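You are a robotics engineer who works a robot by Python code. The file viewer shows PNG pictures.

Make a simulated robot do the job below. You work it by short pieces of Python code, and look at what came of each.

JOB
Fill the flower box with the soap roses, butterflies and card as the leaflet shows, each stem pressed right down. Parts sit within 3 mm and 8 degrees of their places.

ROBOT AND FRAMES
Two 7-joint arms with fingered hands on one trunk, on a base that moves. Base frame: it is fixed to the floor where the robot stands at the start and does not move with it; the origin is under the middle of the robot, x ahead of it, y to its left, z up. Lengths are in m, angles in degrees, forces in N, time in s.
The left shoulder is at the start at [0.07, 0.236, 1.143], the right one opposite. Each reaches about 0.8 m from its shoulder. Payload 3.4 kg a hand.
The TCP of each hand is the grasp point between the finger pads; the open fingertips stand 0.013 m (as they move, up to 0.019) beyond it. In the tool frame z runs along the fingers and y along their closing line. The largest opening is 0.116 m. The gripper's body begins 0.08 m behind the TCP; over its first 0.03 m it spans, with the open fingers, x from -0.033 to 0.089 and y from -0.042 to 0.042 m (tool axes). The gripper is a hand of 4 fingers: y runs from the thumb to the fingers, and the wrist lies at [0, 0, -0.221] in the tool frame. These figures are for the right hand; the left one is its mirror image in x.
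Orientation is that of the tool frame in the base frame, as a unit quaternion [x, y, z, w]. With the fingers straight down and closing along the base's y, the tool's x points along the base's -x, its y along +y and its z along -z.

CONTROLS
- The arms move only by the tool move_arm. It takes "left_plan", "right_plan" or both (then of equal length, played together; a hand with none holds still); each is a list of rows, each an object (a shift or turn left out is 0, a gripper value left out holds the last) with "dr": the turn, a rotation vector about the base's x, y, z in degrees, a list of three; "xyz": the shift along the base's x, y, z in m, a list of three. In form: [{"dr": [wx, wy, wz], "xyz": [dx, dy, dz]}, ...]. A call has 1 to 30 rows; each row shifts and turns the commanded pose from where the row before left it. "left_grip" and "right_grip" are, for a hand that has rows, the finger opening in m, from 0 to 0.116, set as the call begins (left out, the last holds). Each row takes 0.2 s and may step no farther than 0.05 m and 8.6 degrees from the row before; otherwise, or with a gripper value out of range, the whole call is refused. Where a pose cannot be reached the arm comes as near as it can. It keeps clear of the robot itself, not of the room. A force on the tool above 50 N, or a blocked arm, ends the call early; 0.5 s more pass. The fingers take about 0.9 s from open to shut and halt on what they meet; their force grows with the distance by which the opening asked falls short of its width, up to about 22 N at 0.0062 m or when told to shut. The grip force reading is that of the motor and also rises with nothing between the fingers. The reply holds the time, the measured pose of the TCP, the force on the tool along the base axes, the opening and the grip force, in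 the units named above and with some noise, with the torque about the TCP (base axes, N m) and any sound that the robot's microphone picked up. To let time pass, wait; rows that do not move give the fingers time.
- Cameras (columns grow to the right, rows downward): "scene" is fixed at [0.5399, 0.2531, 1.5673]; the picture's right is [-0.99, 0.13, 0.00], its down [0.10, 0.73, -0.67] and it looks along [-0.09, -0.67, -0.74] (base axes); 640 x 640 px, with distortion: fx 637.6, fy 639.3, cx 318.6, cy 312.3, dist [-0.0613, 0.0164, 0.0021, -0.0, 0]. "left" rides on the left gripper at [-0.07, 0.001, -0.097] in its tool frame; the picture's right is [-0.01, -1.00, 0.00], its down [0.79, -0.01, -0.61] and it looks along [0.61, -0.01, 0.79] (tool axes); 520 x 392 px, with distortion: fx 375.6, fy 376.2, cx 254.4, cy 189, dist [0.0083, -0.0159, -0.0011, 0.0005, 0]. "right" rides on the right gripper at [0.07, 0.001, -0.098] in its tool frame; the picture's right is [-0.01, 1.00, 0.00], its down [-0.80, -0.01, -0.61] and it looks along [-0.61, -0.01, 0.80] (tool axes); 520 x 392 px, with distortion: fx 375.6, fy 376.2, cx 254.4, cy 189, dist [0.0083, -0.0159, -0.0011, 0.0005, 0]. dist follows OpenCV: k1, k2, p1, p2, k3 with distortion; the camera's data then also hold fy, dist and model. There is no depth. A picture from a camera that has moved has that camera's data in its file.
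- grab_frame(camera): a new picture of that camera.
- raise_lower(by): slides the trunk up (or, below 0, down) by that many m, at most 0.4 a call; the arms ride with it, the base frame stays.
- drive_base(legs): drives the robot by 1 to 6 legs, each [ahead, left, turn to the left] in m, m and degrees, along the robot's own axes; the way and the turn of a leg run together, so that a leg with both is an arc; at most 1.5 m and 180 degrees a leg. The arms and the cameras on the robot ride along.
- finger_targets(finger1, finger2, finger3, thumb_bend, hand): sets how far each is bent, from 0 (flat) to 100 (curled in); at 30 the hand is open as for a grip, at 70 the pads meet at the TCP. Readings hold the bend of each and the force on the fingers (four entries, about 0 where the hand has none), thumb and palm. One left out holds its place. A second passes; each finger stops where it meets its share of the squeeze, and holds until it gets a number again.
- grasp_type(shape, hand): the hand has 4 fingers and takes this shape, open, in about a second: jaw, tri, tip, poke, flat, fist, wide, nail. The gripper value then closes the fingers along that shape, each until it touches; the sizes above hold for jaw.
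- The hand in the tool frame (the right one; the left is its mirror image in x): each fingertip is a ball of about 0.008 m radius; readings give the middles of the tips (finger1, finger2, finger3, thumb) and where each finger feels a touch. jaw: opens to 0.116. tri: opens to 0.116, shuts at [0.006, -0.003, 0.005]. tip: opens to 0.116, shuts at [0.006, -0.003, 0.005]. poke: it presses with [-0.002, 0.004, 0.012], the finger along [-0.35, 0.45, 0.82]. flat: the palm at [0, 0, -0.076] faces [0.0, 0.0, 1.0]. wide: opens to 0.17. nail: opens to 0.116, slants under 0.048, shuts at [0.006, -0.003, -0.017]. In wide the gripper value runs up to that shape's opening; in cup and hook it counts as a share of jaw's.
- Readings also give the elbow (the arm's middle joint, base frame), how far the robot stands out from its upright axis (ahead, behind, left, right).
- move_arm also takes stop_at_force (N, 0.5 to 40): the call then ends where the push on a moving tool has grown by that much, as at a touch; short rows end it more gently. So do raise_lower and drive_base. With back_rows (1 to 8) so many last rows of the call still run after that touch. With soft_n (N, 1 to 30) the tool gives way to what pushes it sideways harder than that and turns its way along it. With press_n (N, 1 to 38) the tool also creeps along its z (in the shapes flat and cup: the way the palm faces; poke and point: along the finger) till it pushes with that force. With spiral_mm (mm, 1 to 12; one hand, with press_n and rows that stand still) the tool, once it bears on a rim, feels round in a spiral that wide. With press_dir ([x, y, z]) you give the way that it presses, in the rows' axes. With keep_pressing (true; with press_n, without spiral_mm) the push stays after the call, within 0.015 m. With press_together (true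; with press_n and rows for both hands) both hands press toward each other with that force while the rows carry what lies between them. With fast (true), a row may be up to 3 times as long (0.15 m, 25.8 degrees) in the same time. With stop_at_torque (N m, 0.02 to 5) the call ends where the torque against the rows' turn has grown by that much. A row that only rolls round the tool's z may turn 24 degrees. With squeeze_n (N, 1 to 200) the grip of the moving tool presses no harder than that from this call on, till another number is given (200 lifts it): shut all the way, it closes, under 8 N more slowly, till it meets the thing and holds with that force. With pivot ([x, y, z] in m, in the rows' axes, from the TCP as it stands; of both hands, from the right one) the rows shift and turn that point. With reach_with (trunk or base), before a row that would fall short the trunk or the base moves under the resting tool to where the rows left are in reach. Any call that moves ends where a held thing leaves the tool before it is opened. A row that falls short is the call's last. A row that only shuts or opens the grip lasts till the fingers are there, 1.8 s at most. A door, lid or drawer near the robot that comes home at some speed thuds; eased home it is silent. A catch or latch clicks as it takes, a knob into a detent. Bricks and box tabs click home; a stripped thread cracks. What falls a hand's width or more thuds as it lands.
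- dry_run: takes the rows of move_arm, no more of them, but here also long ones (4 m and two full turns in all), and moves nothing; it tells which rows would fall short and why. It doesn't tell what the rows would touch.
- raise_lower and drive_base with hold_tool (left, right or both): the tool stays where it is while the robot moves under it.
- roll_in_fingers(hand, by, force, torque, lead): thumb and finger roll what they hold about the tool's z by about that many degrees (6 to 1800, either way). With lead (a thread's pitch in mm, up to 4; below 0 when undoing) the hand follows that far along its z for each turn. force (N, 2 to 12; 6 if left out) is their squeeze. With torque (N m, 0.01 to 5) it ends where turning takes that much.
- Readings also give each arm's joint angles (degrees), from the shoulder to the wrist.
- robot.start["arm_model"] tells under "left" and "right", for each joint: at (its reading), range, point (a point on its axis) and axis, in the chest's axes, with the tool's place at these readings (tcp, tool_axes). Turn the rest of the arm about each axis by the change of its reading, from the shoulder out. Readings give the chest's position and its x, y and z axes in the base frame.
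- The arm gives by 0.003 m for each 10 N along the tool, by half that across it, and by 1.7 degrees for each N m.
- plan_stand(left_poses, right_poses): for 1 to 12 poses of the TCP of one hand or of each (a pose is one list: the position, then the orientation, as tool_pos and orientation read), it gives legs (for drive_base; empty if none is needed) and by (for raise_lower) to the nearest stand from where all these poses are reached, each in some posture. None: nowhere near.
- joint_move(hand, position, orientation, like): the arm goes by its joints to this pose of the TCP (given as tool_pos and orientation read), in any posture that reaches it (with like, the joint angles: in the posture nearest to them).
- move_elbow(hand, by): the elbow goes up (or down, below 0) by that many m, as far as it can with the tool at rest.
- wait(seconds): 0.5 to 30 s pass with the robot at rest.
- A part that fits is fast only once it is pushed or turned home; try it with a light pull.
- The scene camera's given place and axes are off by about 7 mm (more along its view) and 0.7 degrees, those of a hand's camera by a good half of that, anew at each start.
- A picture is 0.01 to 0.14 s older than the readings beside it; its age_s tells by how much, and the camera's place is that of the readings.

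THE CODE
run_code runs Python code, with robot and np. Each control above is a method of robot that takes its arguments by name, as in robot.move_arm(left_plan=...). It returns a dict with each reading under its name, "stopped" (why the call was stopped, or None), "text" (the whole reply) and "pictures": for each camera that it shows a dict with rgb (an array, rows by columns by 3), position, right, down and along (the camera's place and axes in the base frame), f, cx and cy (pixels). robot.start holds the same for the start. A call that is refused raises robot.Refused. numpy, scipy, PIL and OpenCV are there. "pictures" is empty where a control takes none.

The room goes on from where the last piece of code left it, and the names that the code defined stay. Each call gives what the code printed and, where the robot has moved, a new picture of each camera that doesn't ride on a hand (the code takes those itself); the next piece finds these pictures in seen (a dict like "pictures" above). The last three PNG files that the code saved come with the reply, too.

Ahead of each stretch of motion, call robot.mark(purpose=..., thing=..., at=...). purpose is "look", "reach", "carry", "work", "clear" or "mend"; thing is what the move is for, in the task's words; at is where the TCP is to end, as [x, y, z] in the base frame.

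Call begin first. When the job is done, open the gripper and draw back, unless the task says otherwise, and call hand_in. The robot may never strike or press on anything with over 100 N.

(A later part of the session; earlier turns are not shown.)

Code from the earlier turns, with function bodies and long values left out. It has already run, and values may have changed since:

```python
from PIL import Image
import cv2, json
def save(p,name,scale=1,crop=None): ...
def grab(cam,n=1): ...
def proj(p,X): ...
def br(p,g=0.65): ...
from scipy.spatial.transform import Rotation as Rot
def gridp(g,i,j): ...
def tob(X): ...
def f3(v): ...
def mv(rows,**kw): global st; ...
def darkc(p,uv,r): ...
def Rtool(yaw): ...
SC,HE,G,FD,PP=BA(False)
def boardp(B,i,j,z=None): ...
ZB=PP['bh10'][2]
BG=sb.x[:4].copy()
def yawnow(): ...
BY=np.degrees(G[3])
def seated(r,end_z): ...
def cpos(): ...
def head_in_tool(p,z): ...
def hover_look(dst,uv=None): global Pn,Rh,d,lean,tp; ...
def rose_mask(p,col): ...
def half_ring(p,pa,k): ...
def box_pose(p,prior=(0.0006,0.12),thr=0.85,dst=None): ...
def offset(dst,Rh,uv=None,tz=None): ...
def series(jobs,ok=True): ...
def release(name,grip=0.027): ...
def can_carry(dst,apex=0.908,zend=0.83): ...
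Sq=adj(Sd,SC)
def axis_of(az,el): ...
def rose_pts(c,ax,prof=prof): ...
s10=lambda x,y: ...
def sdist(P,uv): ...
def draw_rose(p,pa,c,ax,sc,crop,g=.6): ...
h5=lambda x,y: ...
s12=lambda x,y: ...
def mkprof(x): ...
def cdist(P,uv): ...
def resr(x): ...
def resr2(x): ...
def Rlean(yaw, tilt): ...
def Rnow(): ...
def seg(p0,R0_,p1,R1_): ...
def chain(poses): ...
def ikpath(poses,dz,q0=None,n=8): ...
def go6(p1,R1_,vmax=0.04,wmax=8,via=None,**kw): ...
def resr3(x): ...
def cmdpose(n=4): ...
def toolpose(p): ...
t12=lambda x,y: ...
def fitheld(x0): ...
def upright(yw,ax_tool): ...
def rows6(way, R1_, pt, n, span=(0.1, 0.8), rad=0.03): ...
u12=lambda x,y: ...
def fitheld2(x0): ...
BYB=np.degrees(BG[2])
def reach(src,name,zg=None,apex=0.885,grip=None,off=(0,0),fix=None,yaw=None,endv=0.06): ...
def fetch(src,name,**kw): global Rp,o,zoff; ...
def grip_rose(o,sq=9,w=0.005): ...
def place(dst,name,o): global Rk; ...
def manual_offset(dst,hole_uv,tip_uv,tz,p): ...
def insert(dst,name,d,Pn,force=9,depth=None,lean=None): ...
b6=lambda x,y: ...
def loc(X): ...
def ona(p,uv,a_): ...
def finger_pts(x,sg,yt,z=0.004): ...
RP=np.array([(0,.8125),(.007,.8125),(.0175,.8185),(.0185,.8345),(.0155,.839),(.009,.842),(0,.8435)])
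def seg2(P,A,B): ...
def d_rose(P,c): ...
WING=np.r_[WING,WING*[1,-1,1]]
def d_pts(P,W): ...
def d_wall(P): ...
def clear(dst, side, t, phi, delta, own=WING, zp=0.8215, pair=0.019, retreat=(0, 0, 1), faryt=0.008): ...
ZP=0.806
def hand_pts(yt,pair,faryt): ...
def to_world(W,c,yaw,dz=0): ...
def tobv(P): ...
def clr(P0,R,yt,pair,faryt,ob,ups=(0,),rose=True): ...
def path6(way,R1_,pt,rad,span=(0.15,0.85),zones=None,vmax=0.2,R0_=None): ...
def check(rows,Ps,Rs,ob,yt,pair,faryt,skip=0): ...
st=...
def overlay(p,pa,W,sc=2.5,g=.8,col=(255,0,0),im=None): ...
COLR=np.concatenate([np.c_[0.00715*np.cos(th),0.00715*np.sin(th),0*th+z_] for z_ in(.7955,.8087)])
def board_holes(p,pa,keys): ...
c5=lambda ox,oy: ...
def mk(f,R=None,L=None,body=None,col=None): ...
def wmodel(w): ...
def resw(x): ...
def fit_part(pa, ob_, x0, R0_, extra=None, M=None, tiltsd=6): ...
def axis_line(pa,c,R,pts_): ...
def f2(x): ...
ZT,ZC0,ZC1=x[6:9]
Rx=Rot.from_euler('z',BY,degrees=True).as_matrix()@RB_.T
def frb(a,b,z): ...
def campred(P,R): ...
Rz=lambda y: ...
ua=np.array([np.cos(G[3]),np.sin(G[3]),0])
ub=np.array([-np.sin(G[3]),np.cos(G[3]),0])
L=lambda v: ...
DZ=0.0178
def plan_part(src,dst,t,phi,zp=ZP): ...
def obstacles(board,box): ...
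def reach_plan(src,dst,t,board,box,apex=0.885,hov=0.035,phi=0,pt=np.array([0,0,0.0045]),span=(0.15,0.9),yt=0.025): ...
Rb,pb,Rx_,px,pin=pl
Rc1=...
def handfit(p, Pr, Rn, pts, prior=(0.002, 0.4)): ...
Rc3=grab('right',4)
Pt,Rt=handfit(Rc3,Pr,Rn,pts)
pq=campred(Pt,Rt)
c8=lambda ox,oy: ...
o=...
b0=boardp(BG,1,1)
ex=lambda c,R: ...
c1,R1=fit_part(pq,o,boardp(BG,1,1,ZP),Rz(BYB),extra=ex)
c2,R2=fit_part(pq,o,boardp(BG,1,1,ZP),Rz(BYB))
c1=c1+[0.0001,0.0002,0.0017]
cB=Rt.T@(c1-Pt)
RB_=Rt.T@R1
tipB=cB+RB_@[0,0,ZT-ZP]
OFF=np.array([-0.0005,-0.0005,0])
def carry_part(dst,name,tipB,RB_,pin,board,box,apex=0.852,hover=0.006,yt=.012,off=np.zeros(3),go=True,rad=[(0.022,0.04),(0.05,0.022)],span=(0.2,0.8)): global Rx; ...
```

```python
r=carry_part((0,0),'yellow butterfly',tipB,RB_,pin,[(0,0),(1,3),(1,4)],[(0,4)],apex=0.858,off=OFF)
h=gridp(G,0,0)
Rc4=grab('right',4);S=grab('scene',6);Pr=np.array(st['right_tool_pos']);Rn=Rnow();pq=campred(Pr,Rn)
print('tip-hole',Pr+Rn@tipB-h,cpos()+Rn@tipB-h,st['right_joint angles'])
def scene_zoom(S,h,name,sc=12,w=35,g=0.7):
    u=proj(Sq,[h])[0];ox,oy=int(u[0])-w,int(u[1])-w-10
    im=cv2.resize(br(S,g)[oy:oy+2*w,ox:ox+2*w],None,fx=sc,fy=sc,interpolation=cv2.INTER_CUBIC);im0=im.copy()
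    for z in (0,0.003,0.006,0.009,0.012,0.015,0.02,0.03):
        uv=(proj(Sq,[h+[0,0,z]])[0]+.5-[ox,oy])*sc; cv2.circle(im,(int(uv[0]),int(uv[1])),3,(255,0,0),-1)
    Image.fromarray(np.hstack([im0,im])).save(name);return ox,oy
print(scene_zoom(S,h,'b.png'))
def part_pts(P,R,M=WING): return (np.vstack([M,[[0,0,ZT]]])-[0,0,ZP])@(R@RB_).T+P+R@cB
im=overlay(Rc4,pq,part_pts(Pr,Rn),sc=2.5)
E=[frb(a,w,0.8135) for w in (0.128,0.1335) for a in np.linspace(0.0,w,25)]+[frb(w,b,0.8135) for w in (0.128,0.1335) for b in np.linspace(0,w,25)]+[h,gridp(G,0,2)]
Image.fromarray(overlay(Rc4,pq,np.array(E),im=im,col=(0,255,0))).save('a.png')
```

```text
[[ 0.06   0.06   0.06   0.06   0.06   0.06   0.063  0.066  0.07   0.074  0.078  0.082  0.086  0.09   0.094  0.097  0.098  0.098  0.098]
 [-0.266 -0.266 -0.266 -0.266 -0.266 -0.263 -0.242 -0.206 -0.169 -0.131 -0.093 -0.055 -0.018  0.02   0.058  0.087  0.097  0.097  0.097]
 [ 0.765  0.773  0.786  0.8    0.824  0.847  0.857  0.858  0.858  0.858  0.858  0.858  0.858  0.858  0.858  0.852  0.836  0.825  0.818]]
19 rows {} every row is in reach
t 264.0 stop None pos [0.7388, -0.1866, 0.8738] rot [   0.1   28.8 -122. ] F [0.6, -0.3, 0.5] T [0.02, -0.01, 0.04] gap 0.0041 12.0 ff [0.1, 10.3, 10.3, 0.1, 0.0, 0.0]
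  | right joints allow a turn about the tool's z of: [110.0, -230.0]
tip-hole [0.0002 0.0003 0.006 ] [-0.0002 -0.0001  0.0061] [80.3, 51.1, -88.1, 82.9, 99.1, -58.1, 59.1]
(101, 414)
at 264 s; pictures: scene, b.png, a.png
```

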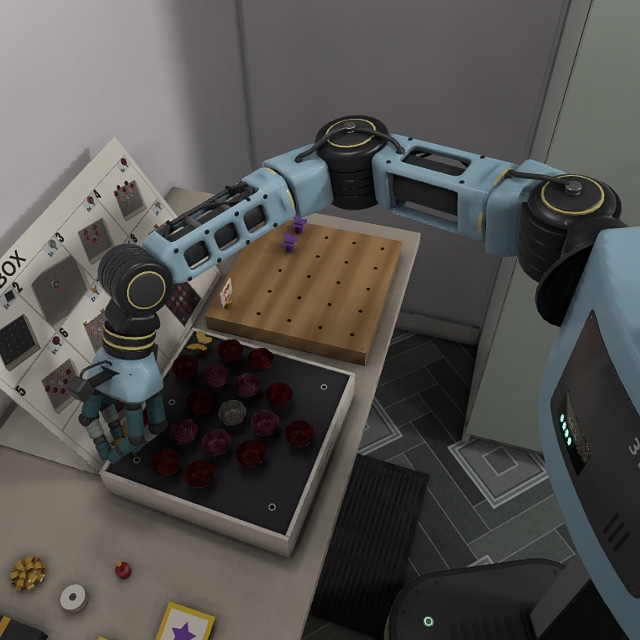

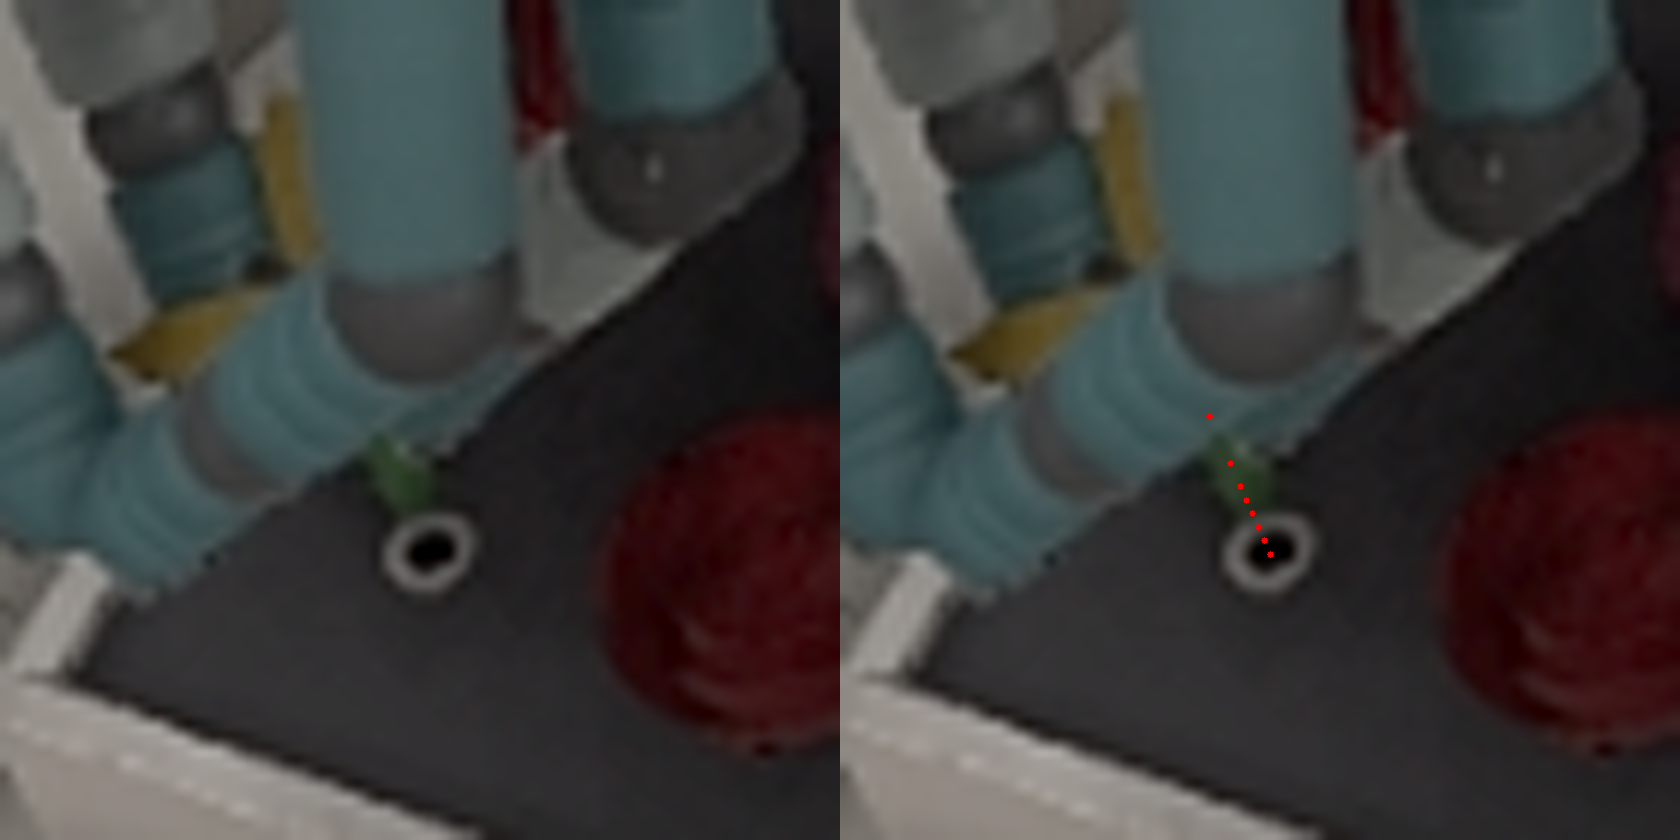

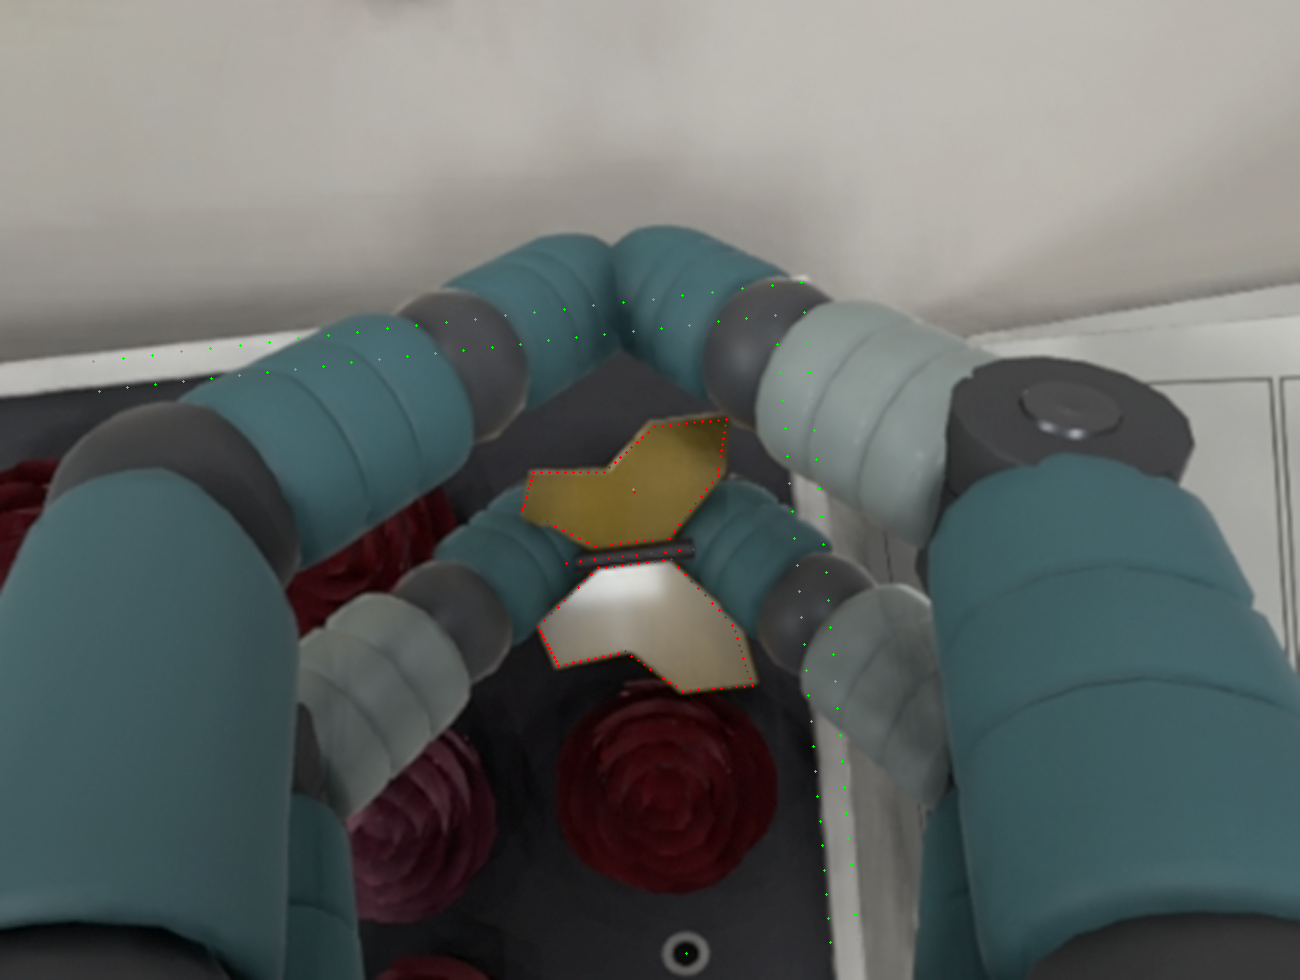

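```python
robot.mark(purpose='carry',thing='yellow butterfly',at=f3(Pr-[0,0,0.0205]))
rows=[{'xyz':[0,0,-z]} for z in (0.002,0.003,0.004,0.005,0.0045,0.0025)]
r=mv(rows,stop_at_force=3)
Pr=np.array(st['right_tool_pos']);Rn=Rnow();print('tip-hole',Pr+Rn@tipB-h)
Rc5=grab('right',3)
im=overlay(Rc5,campred(Pr,Rn),part_pts(Pr,Rn),sc=2.5)
Image.fromarray(im).save('a.png')
uv=proj(campred(Pr,Rn),part_pts(Pr,Rn))
if r['stopped'] is None and abs(st['right_ft_force'][2])<1.5:
    S=grab('scene',3);scene_zoom(S,h,'b.png')
```

```text
t 265.6 stop None pos [0.7405, -0.1858, 0.8536] rot [   0.    28.8 -122.2] F [-0.3, -0.5, 0.0] T [-0.02, 0.01, 0.0] gap 0.0041 12.0 ff [0.1, 10.2, 10.2, 0.1, 0.0, 0.1]
  | right joints allow a turn about the tool's z of: [110.0, -230.0]
tip-hole [ 0.0018  0.0011 -0.0142]
at 266 s; pictures: scene, a.png, b.png
```

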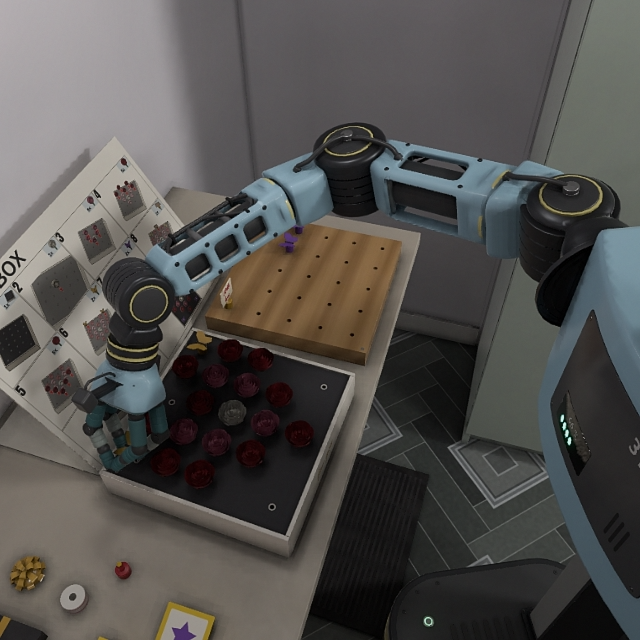

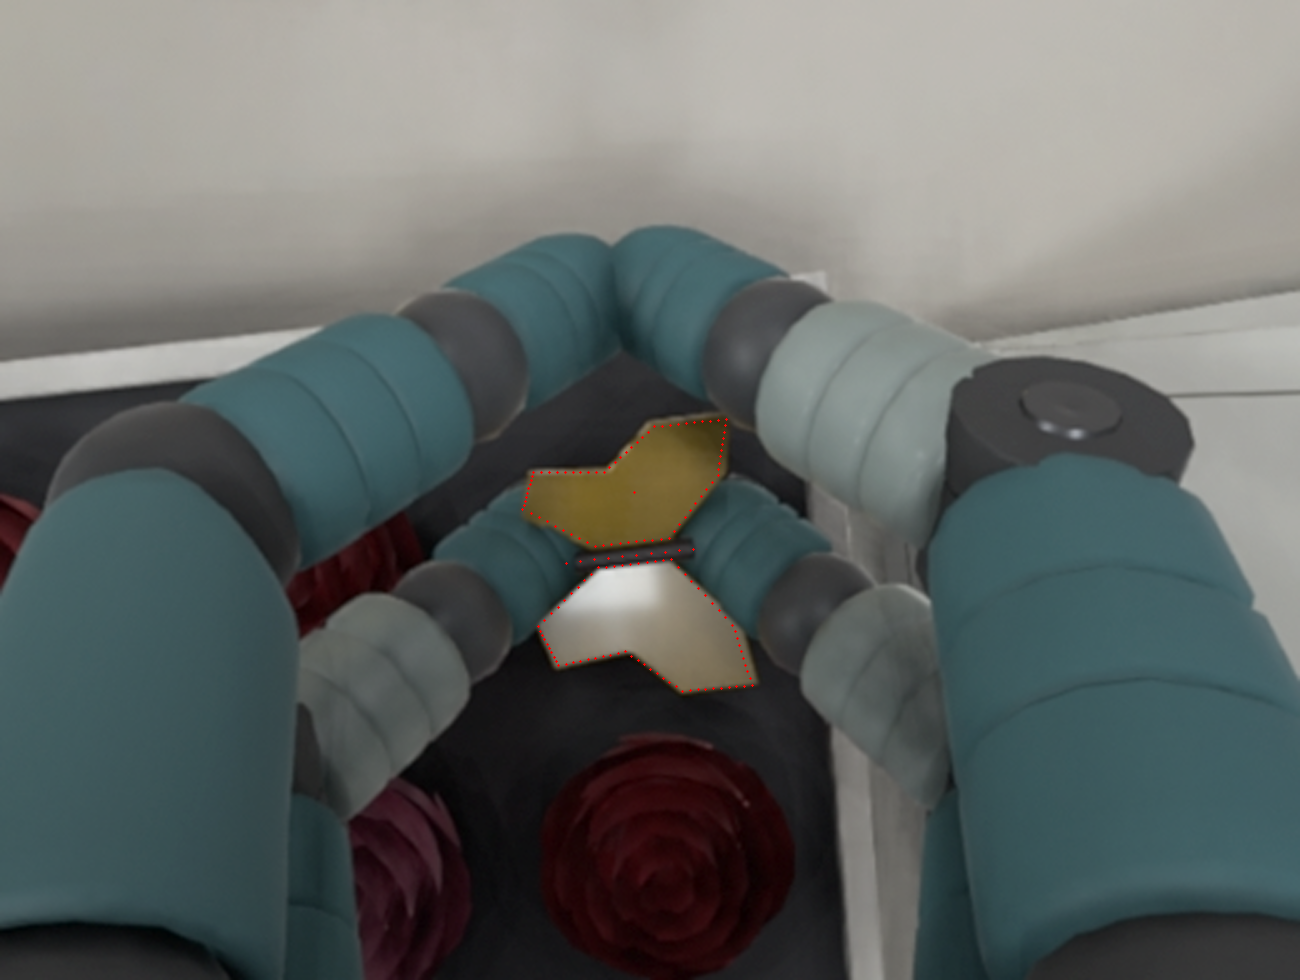

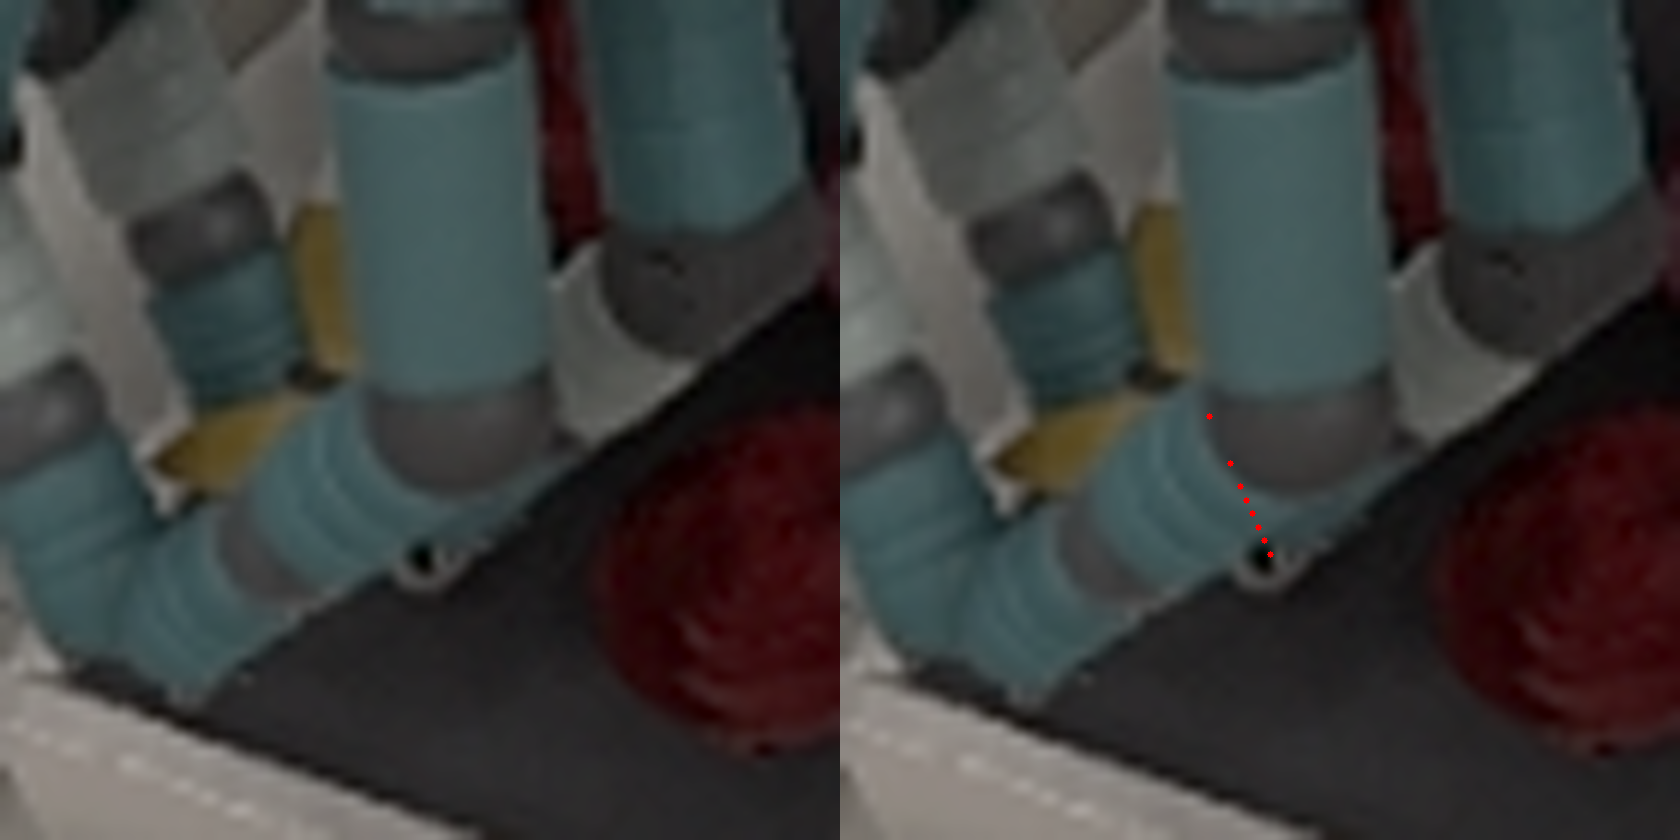

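```python
robot.mark(purpose='clear',thing='yellow butterfly',at=f3(Pr+[0,0,0.007]))
r=mv([{'xyz':[0,0,0]}]*3+[{'xyz':[0,0,0.0035]}]*2,right_grip=0.026)
Pr=np.array(st['right_tool_pos']);Rn=Rnow();print(st['right_fingertips'],[(Pr+Rn@np.array(t)-h).round(4) for t in st['right_fingertips']])
Rc6=grab('right',4)
im=overlay(Rc6,campred(Pr,Rn),to_world(WING,h,BY,DZ),sc=2.5)
Image.fromarray(im).save('a.png');save(br(Rc6,.7),'b.png',8,(200,155,315,285))
```

```text
t 267.9 stop None pos [0.7394, -0.1866, 0.86] rot [   0.    28.8 -122.2] F [0.0, 1.1, 0.7] T [0.0, -0.01, -0.01] gap 0.0263 0.2 ff [0.0, 0.0, 0.1, 0.1, 0.0, 0.0]
  | right joints allow a turn about the tool's z of: [110.0, -230.0]
[[0.0196, 0.021, 0.0029], [-0.0188, 0.0204, 0.0045], [-0.0187, -0.0214, 0.0045], [0.0183, -0.0207, 0.0052]] [array([0.0363, 0.0175, 0.0544]), array([ 0.0183, -0.01  ,  0.0345]), array([-0.0171,  0.0124,  0.0345]), array([0.001 , 0.0397, 0.0518])]
at 268 s; pictures: scene, a.png, b.png
```

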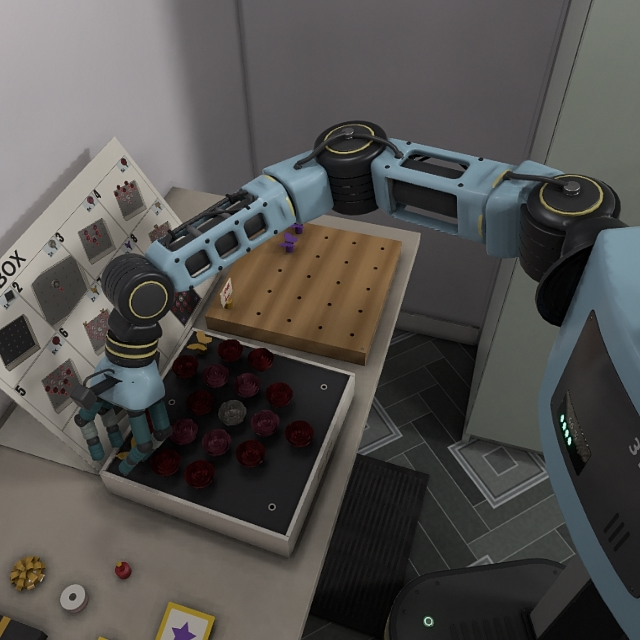

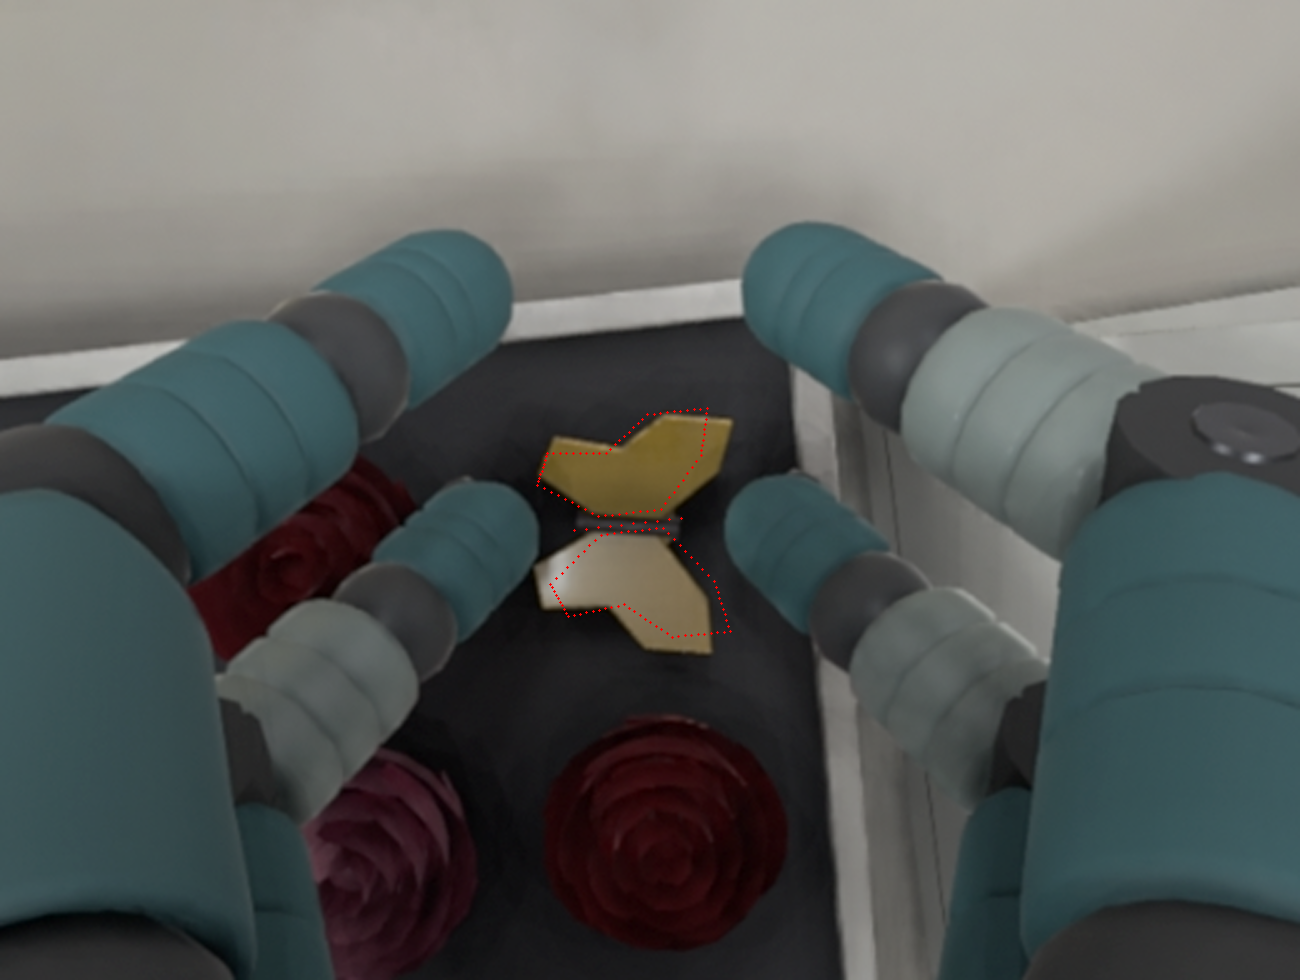

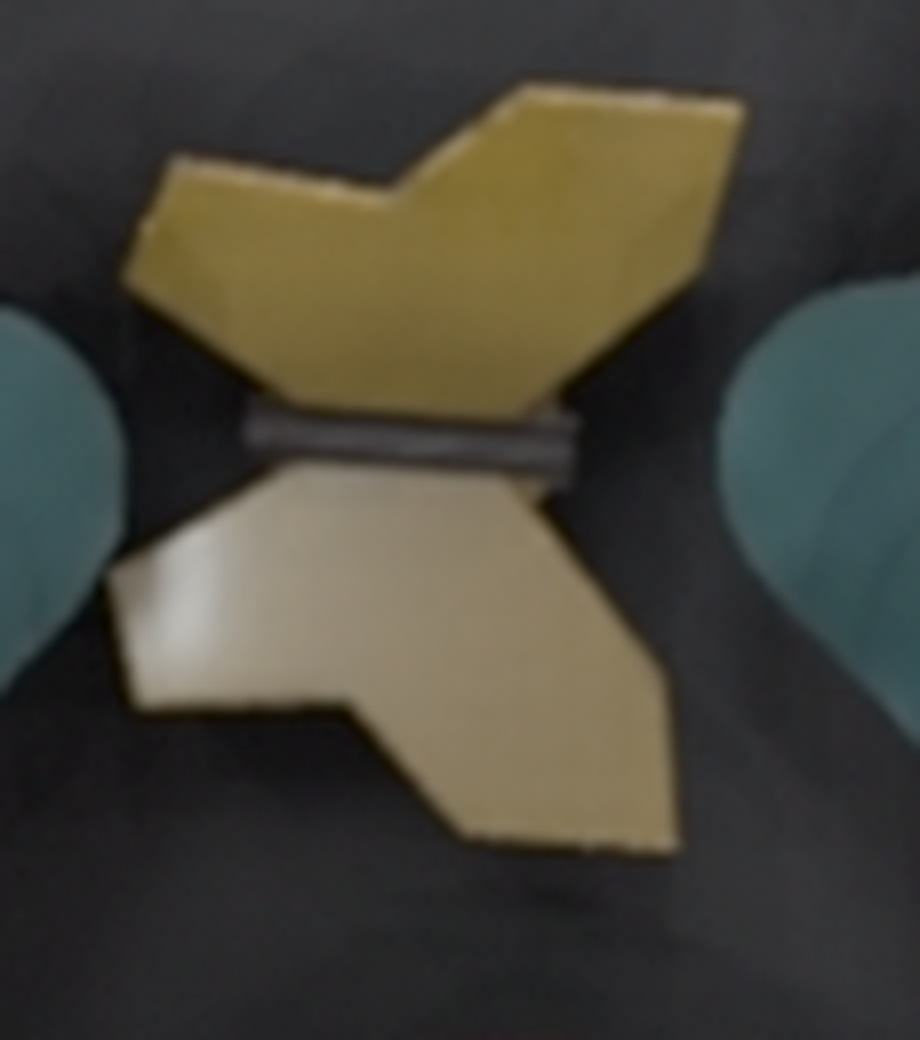

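```python
o=mk(c8(200,155),L=[(121,277),(175,154),(392,191),(521,83),(749,100),(703,267)],R=[(106,573),(134,712),(350,709),(459,840),(680,855),(667,675)],body=[(246,428),(577,449)])
pq=campred(Pr,Rn)
c1,R1=fit_part(pq,o,h*[1,1,0]+[0,0,ZP+DZ],Rz(BY))
print(c1-h*[1,1,0]-[0,0,ZP+DZ],'yaw',Rot.from_matrix(R1).as_euler('zyx',degrees=True)[0]-BY)
# reference: same picking on the butterfly when it stood on the board
o1=mk(c5(200,140),L=[(101,220),(120,155),(243,157),(311,92),(437,86),(422,183)],R=[(107,394),(131,462),(249,448),(320,516),(442,513),(430,415)],body=[(178,300),(363,297)])
print('board ref')
P1,R1h=handfit(Rc1,np.array([0.5372,-0.4945,0.853]),Rot.from_euler('xyz',[0.5,30.1,-114.4],degrees=True).as_matrix()@Rtool(0),[(boardp(BG,*k),darkc(Rc1,np.array(uv)/2.5,r)) for k,uv,r in [((3,0),(52,214),11),((2,0),(339,206),11),((1,0),(627,198),11),((1,2),(641,749),10)]])
cc,RR=fit_part(campred(P1,R1h),o1,boardp(BG,1,1,ZP),Rz(BYB));print(cc-boardp(BG,1,1,ZP))
print(RP)
```

```text
cost 13.9 pos [ 0.7302 -0.1994  0.8267] yaw,pitch,roll [-11.    1.4  -2.7] sd [0.0004 0.0004 0.0007] [0.3 1.8 2.1]
[-0.0006  0.0002  0.0029] yaw -11.005865023197124
board ref
handfit d [-0.002  -0.0013 -0.0002] [0.   0.04 0.08] res [-0.   0.  -0.1  0.1  0.1 -0.1 -0.1 -0. ]
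cost 7.3 pos [ 0.5301 -0.5082  0.8025] yaw,pitch,roll [-0.   0.2 -1.3] sd [0.0003 0.0004 0.0007] [0.3 1.6 2.1]
[-0.0003 -0.0005 -0.0035]
[[0.     0.8125]
 [0.007  0.8125]
 [0.0175 0.8185]
 [0.0185 0.8345]
 [0.0155 0.839 ]
 [0.009  0.842 ]
 [0.     0.8435]]
at 268 s; pictures: none, as the robot has not moved
```

```python
S=grab('scene',8)
u=proj(Sq,[h])[0];ox,oy=int(u[0])-35,int(u[1])-35;sc=14
base=cv2.resize(br(S,.7)[oy:oy+50,ox:ox+55],None,fx=sc,fy=sc,interpolation=cv2.INTER_CUBIC);ims=[]
for dz in (0,0.005):
    im=base.copy()
    for uv in (proj(Sq,to_world(np.vstack([WING,COLR]),h,BY-11,DZ+dz))+.5-[ox,oy])*sc: cv2.circle(im,(int(uv[0]),int(uv[1])),2,(255,0,0),-1)
    ims.append(im)
Image.fromarray(np.hstack(ims)).save('a.png')
h4=gridp(G,0,4);u=proj(Sq,[h4])[0];ox,oy=int(u[0])-27,int(u[1])-35
base=cv2.resize(br(S,.7)[oy:oy+50,ox:ox+55],None,fx=sc,fy=sc,interpolation=cv2.INTER_CUBIC);im=base.copy()
for uv in (proj(Sq,to_world(np.vstack([WING,COLR]),h4,BY,DZ))+.5-[ox,oy])*sc: cv2.circle(im,(int(uv[0]),int(uv[1])),2,(255,0,0),-1)
Image.fromarray(np.hstack([base,im])).save('b.png')
```

```text
at 268 s; pictures: a.png, b.png
```

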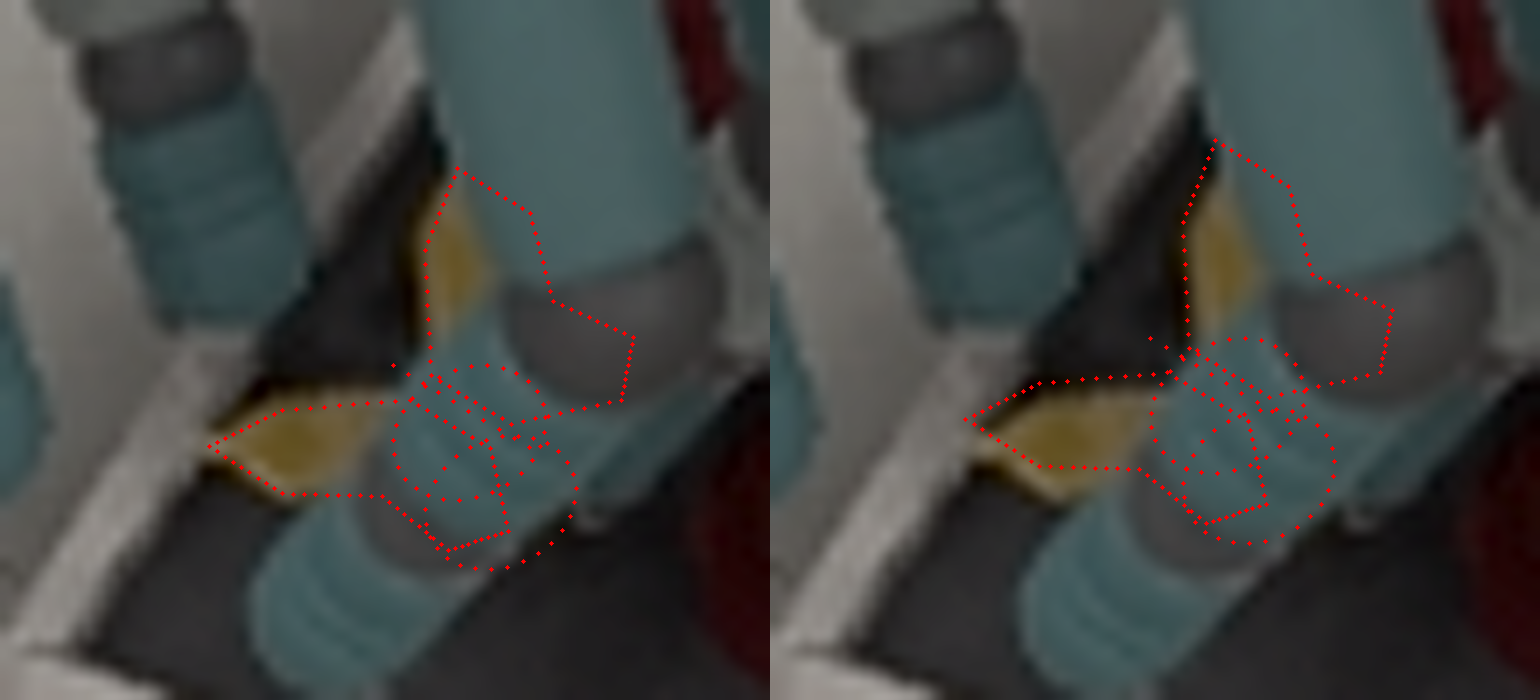

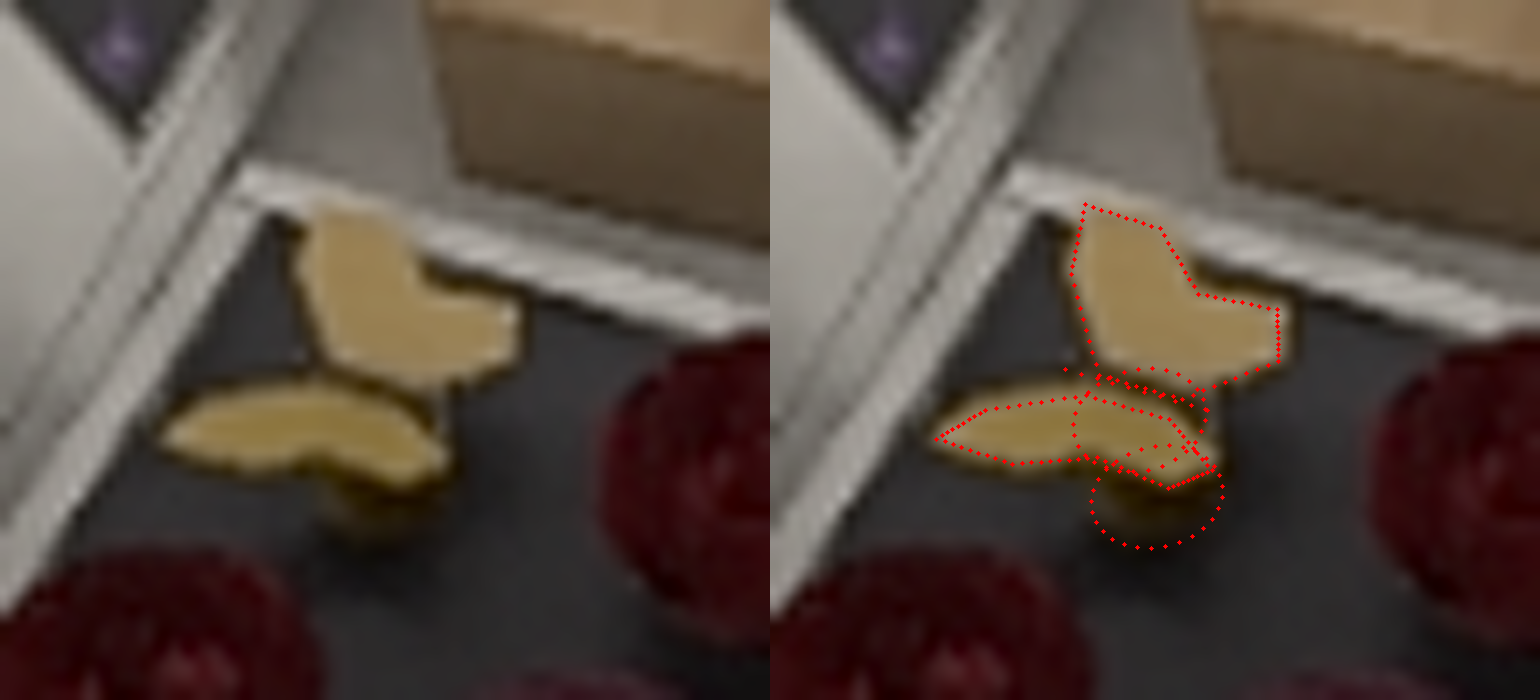

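```python
d=np.array([-0.0021,-0.0023,-0.0112])
print(clr(Pr+[-0.0015,-0.0019,-0.0112],Rn,0.021,-0.019,0.021,{}))
robot.mark(purpose='mend',thing='yellow butterfly',at=f3(Pr+d))
rows=[{'xyz':L([d[0],d[1],-0.0022])}]+[{'xyz':[0,0,-0.003]}]*2+[{'xyz':[0,0,-0.0015]}]*2
r=mv(rows,stop_at_force=1.8)
Pr=np.array(st['right_tool_pos']);Rn=Rnow();print([(Pr+Rn@np.array(t)-h).round(4) for t in st['right_fingertips']])
Rc7=grab('right',4)
im=overlay(Rc7,campred(Pr,Rn),to_world(WING,h,BY,DZ),sc=2.5)
Image.fromarray(im).save('a.png');save(br(Rc7,.7),'b.png',8,(180,155,335,285))
```

```text
{'rose': 0.2}
t 269.2 stop None pos [0.7381, -0.1881, 0.8491] rot [   0.    28.8 -122.2] F [-0.6, -0.1, 0.8] T [0.0, 0.02, 0.02] gap 0.0263 0.2 ff [0.0, 0.0, 0.1, 0.0, 0.0, 0.0]
  | right joints allow a turn about the tool's z of: [110.0, -230.0]
[array([0.035 , 0.016 , 0.0435]), array([ 0.017 , -0.0115,  0.0236]), array([-0.0184,  0.0109,  0.0236]), array([-0.0003,  0.0382,  0.0409])]
at 269 s; pictures: scene, a.png, b.png
```

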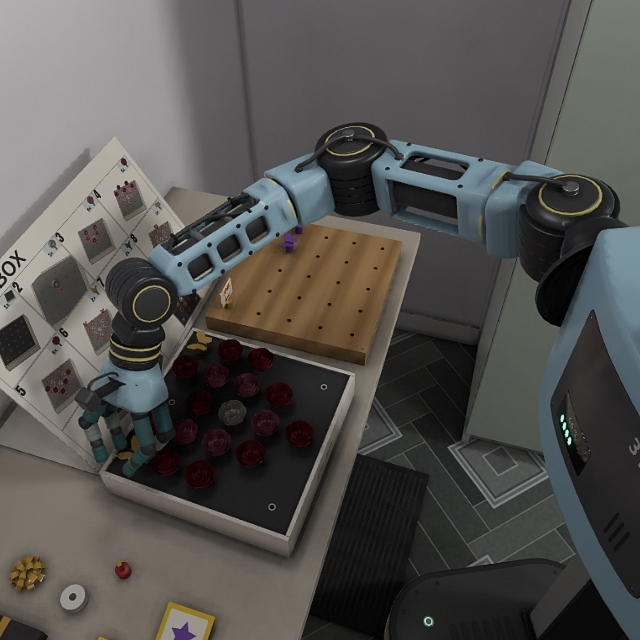

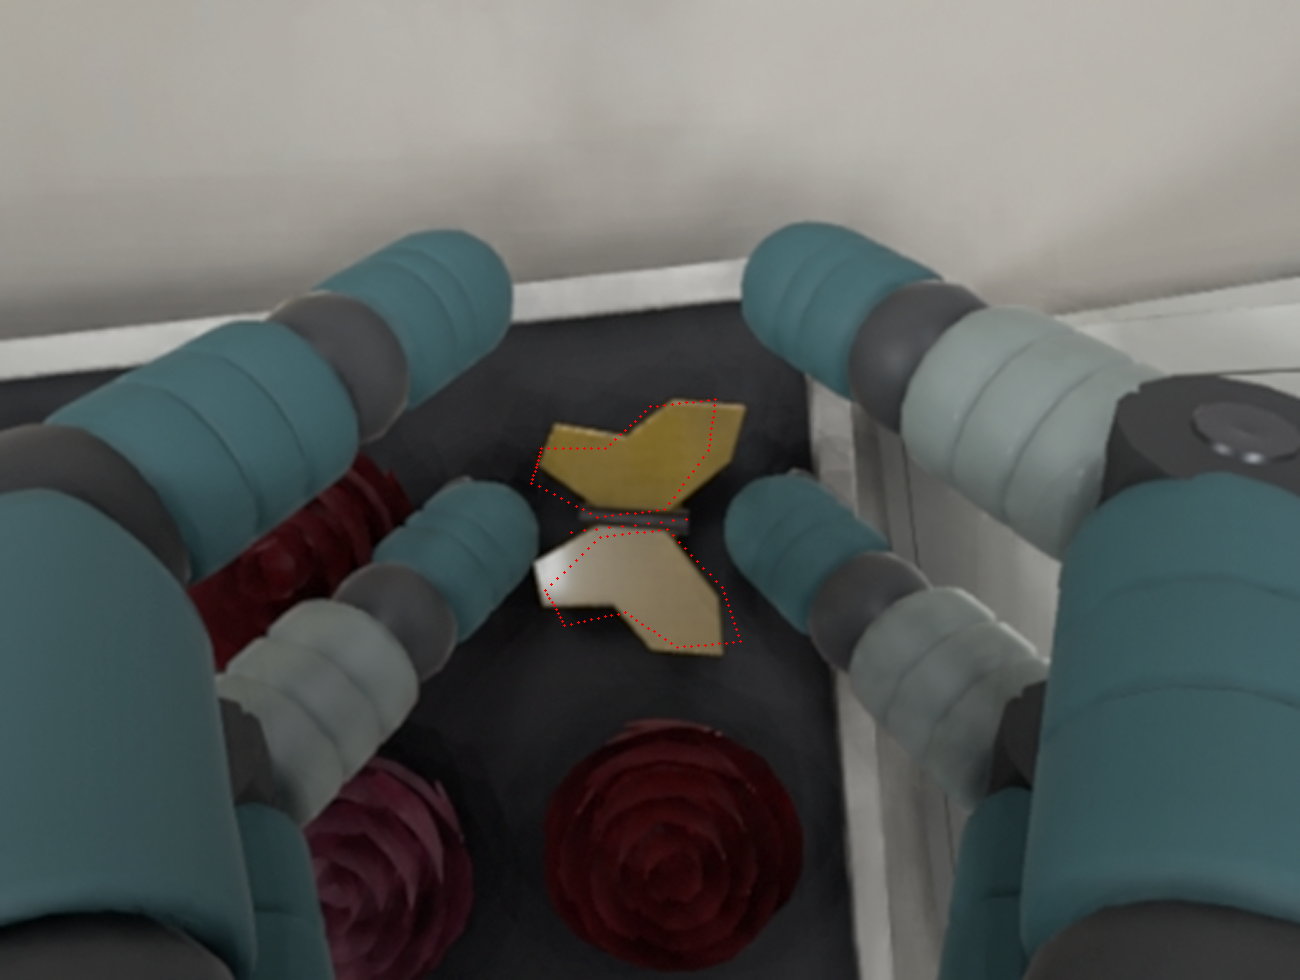

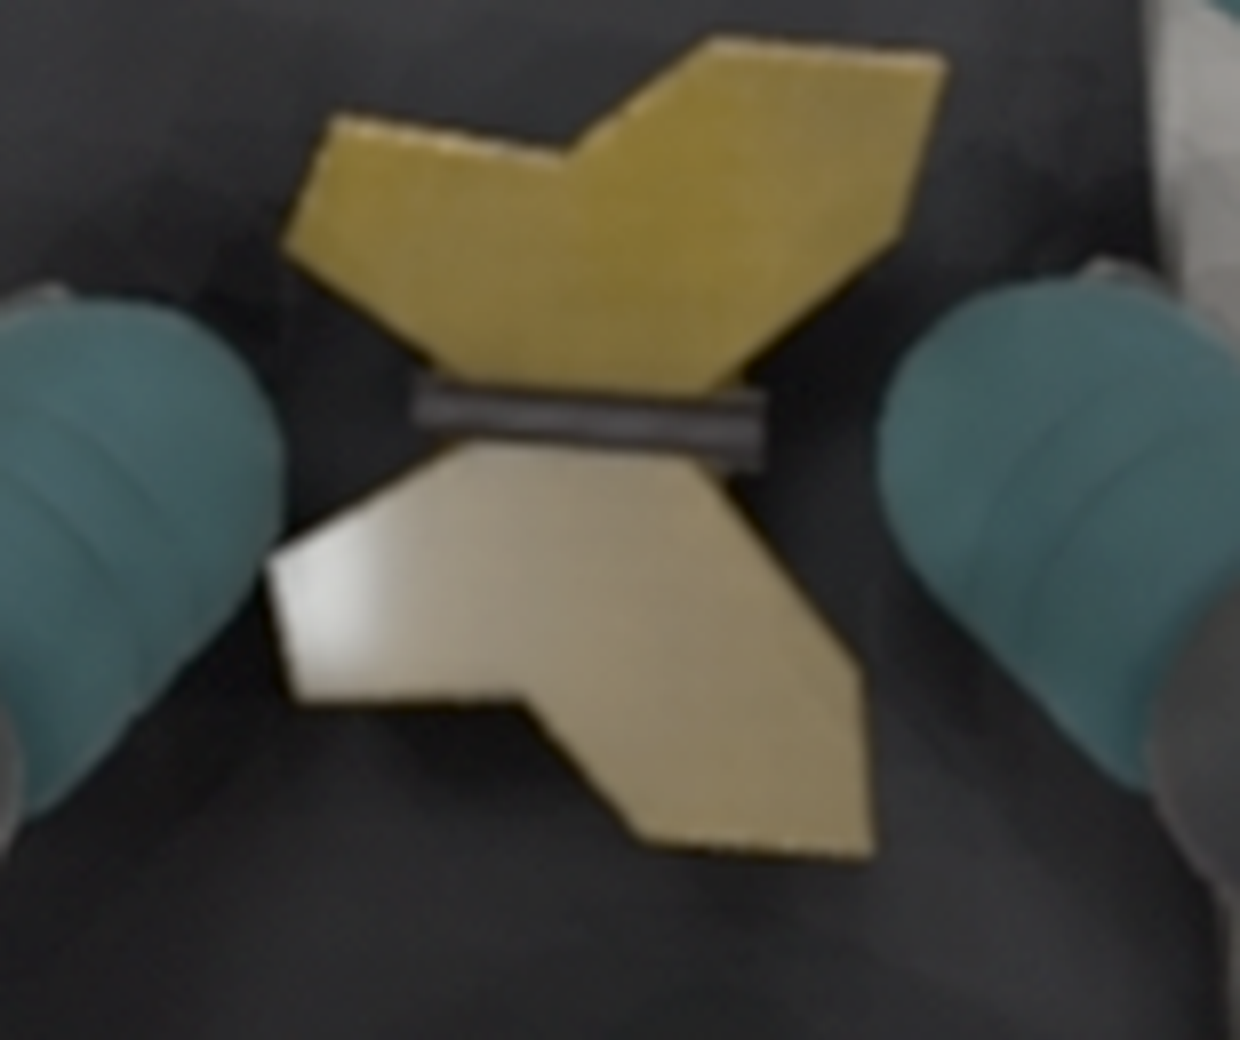

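```python
piv=Rn@np.array([-0.0187,0,0.0045]);d=0.0006*ua+0.0003*ub-[0,0,0.0005]
rows=[{'xyz':L(d/3),'dr':[0,0,5.2/3]}]*3+[{'xyz':[0,0,0]}]*2
r=mv(rows,right_grip=0.016,squeeze_n=3,pivot=L(piv))
Pr=np.array(st['right_tool_pos']);Rn=Rnow();print(st['right_fingertips'],st.get('right_touch'),[(Pr+Rn@np.array(t)-h).round(4) for t in st['right_fingertips']])
Rc8=grab('right',4)
im=overlay(Rc8,campred(Pr,Rn),to_world(WING,h,BY,DZ),sc=2.5)
Image.fromarray(im).save('a.png');save(br(Rc8,.7),'b.png',8,(180,155,335,285))
```

```text
t 270.2 stop None pos [0.7366, -0.1872, 0.8488] rot [  -0.3   28.7 -117.1] F [-0.3, -0.3, -0.3] T [-0.01, 0.01, 0.0] gap 0.0168 0.0 ff [0.0, 0.0, 0.2, 0.1, 0.0, 0.0]
  | right joints allow a turn about the tool's z of: [120.0, -220.0]
[[0.0187, 0.0165, 0.0038], [-0.0189, 0.0158, 0.0047], [-0.0192, -0.0168, 0.005], [0.018, -0.0169, 0.0041]] None [array([0.0288, 0.0212, 0.0419]), array([ 0.0134, -0.0075,  0.0231]), array([-0.0158,  0.0072,  0.0228]), array([-0.0012,  0.0359,  0.0414])]
at 270 s; pictures: scene, a.png, b.png
```

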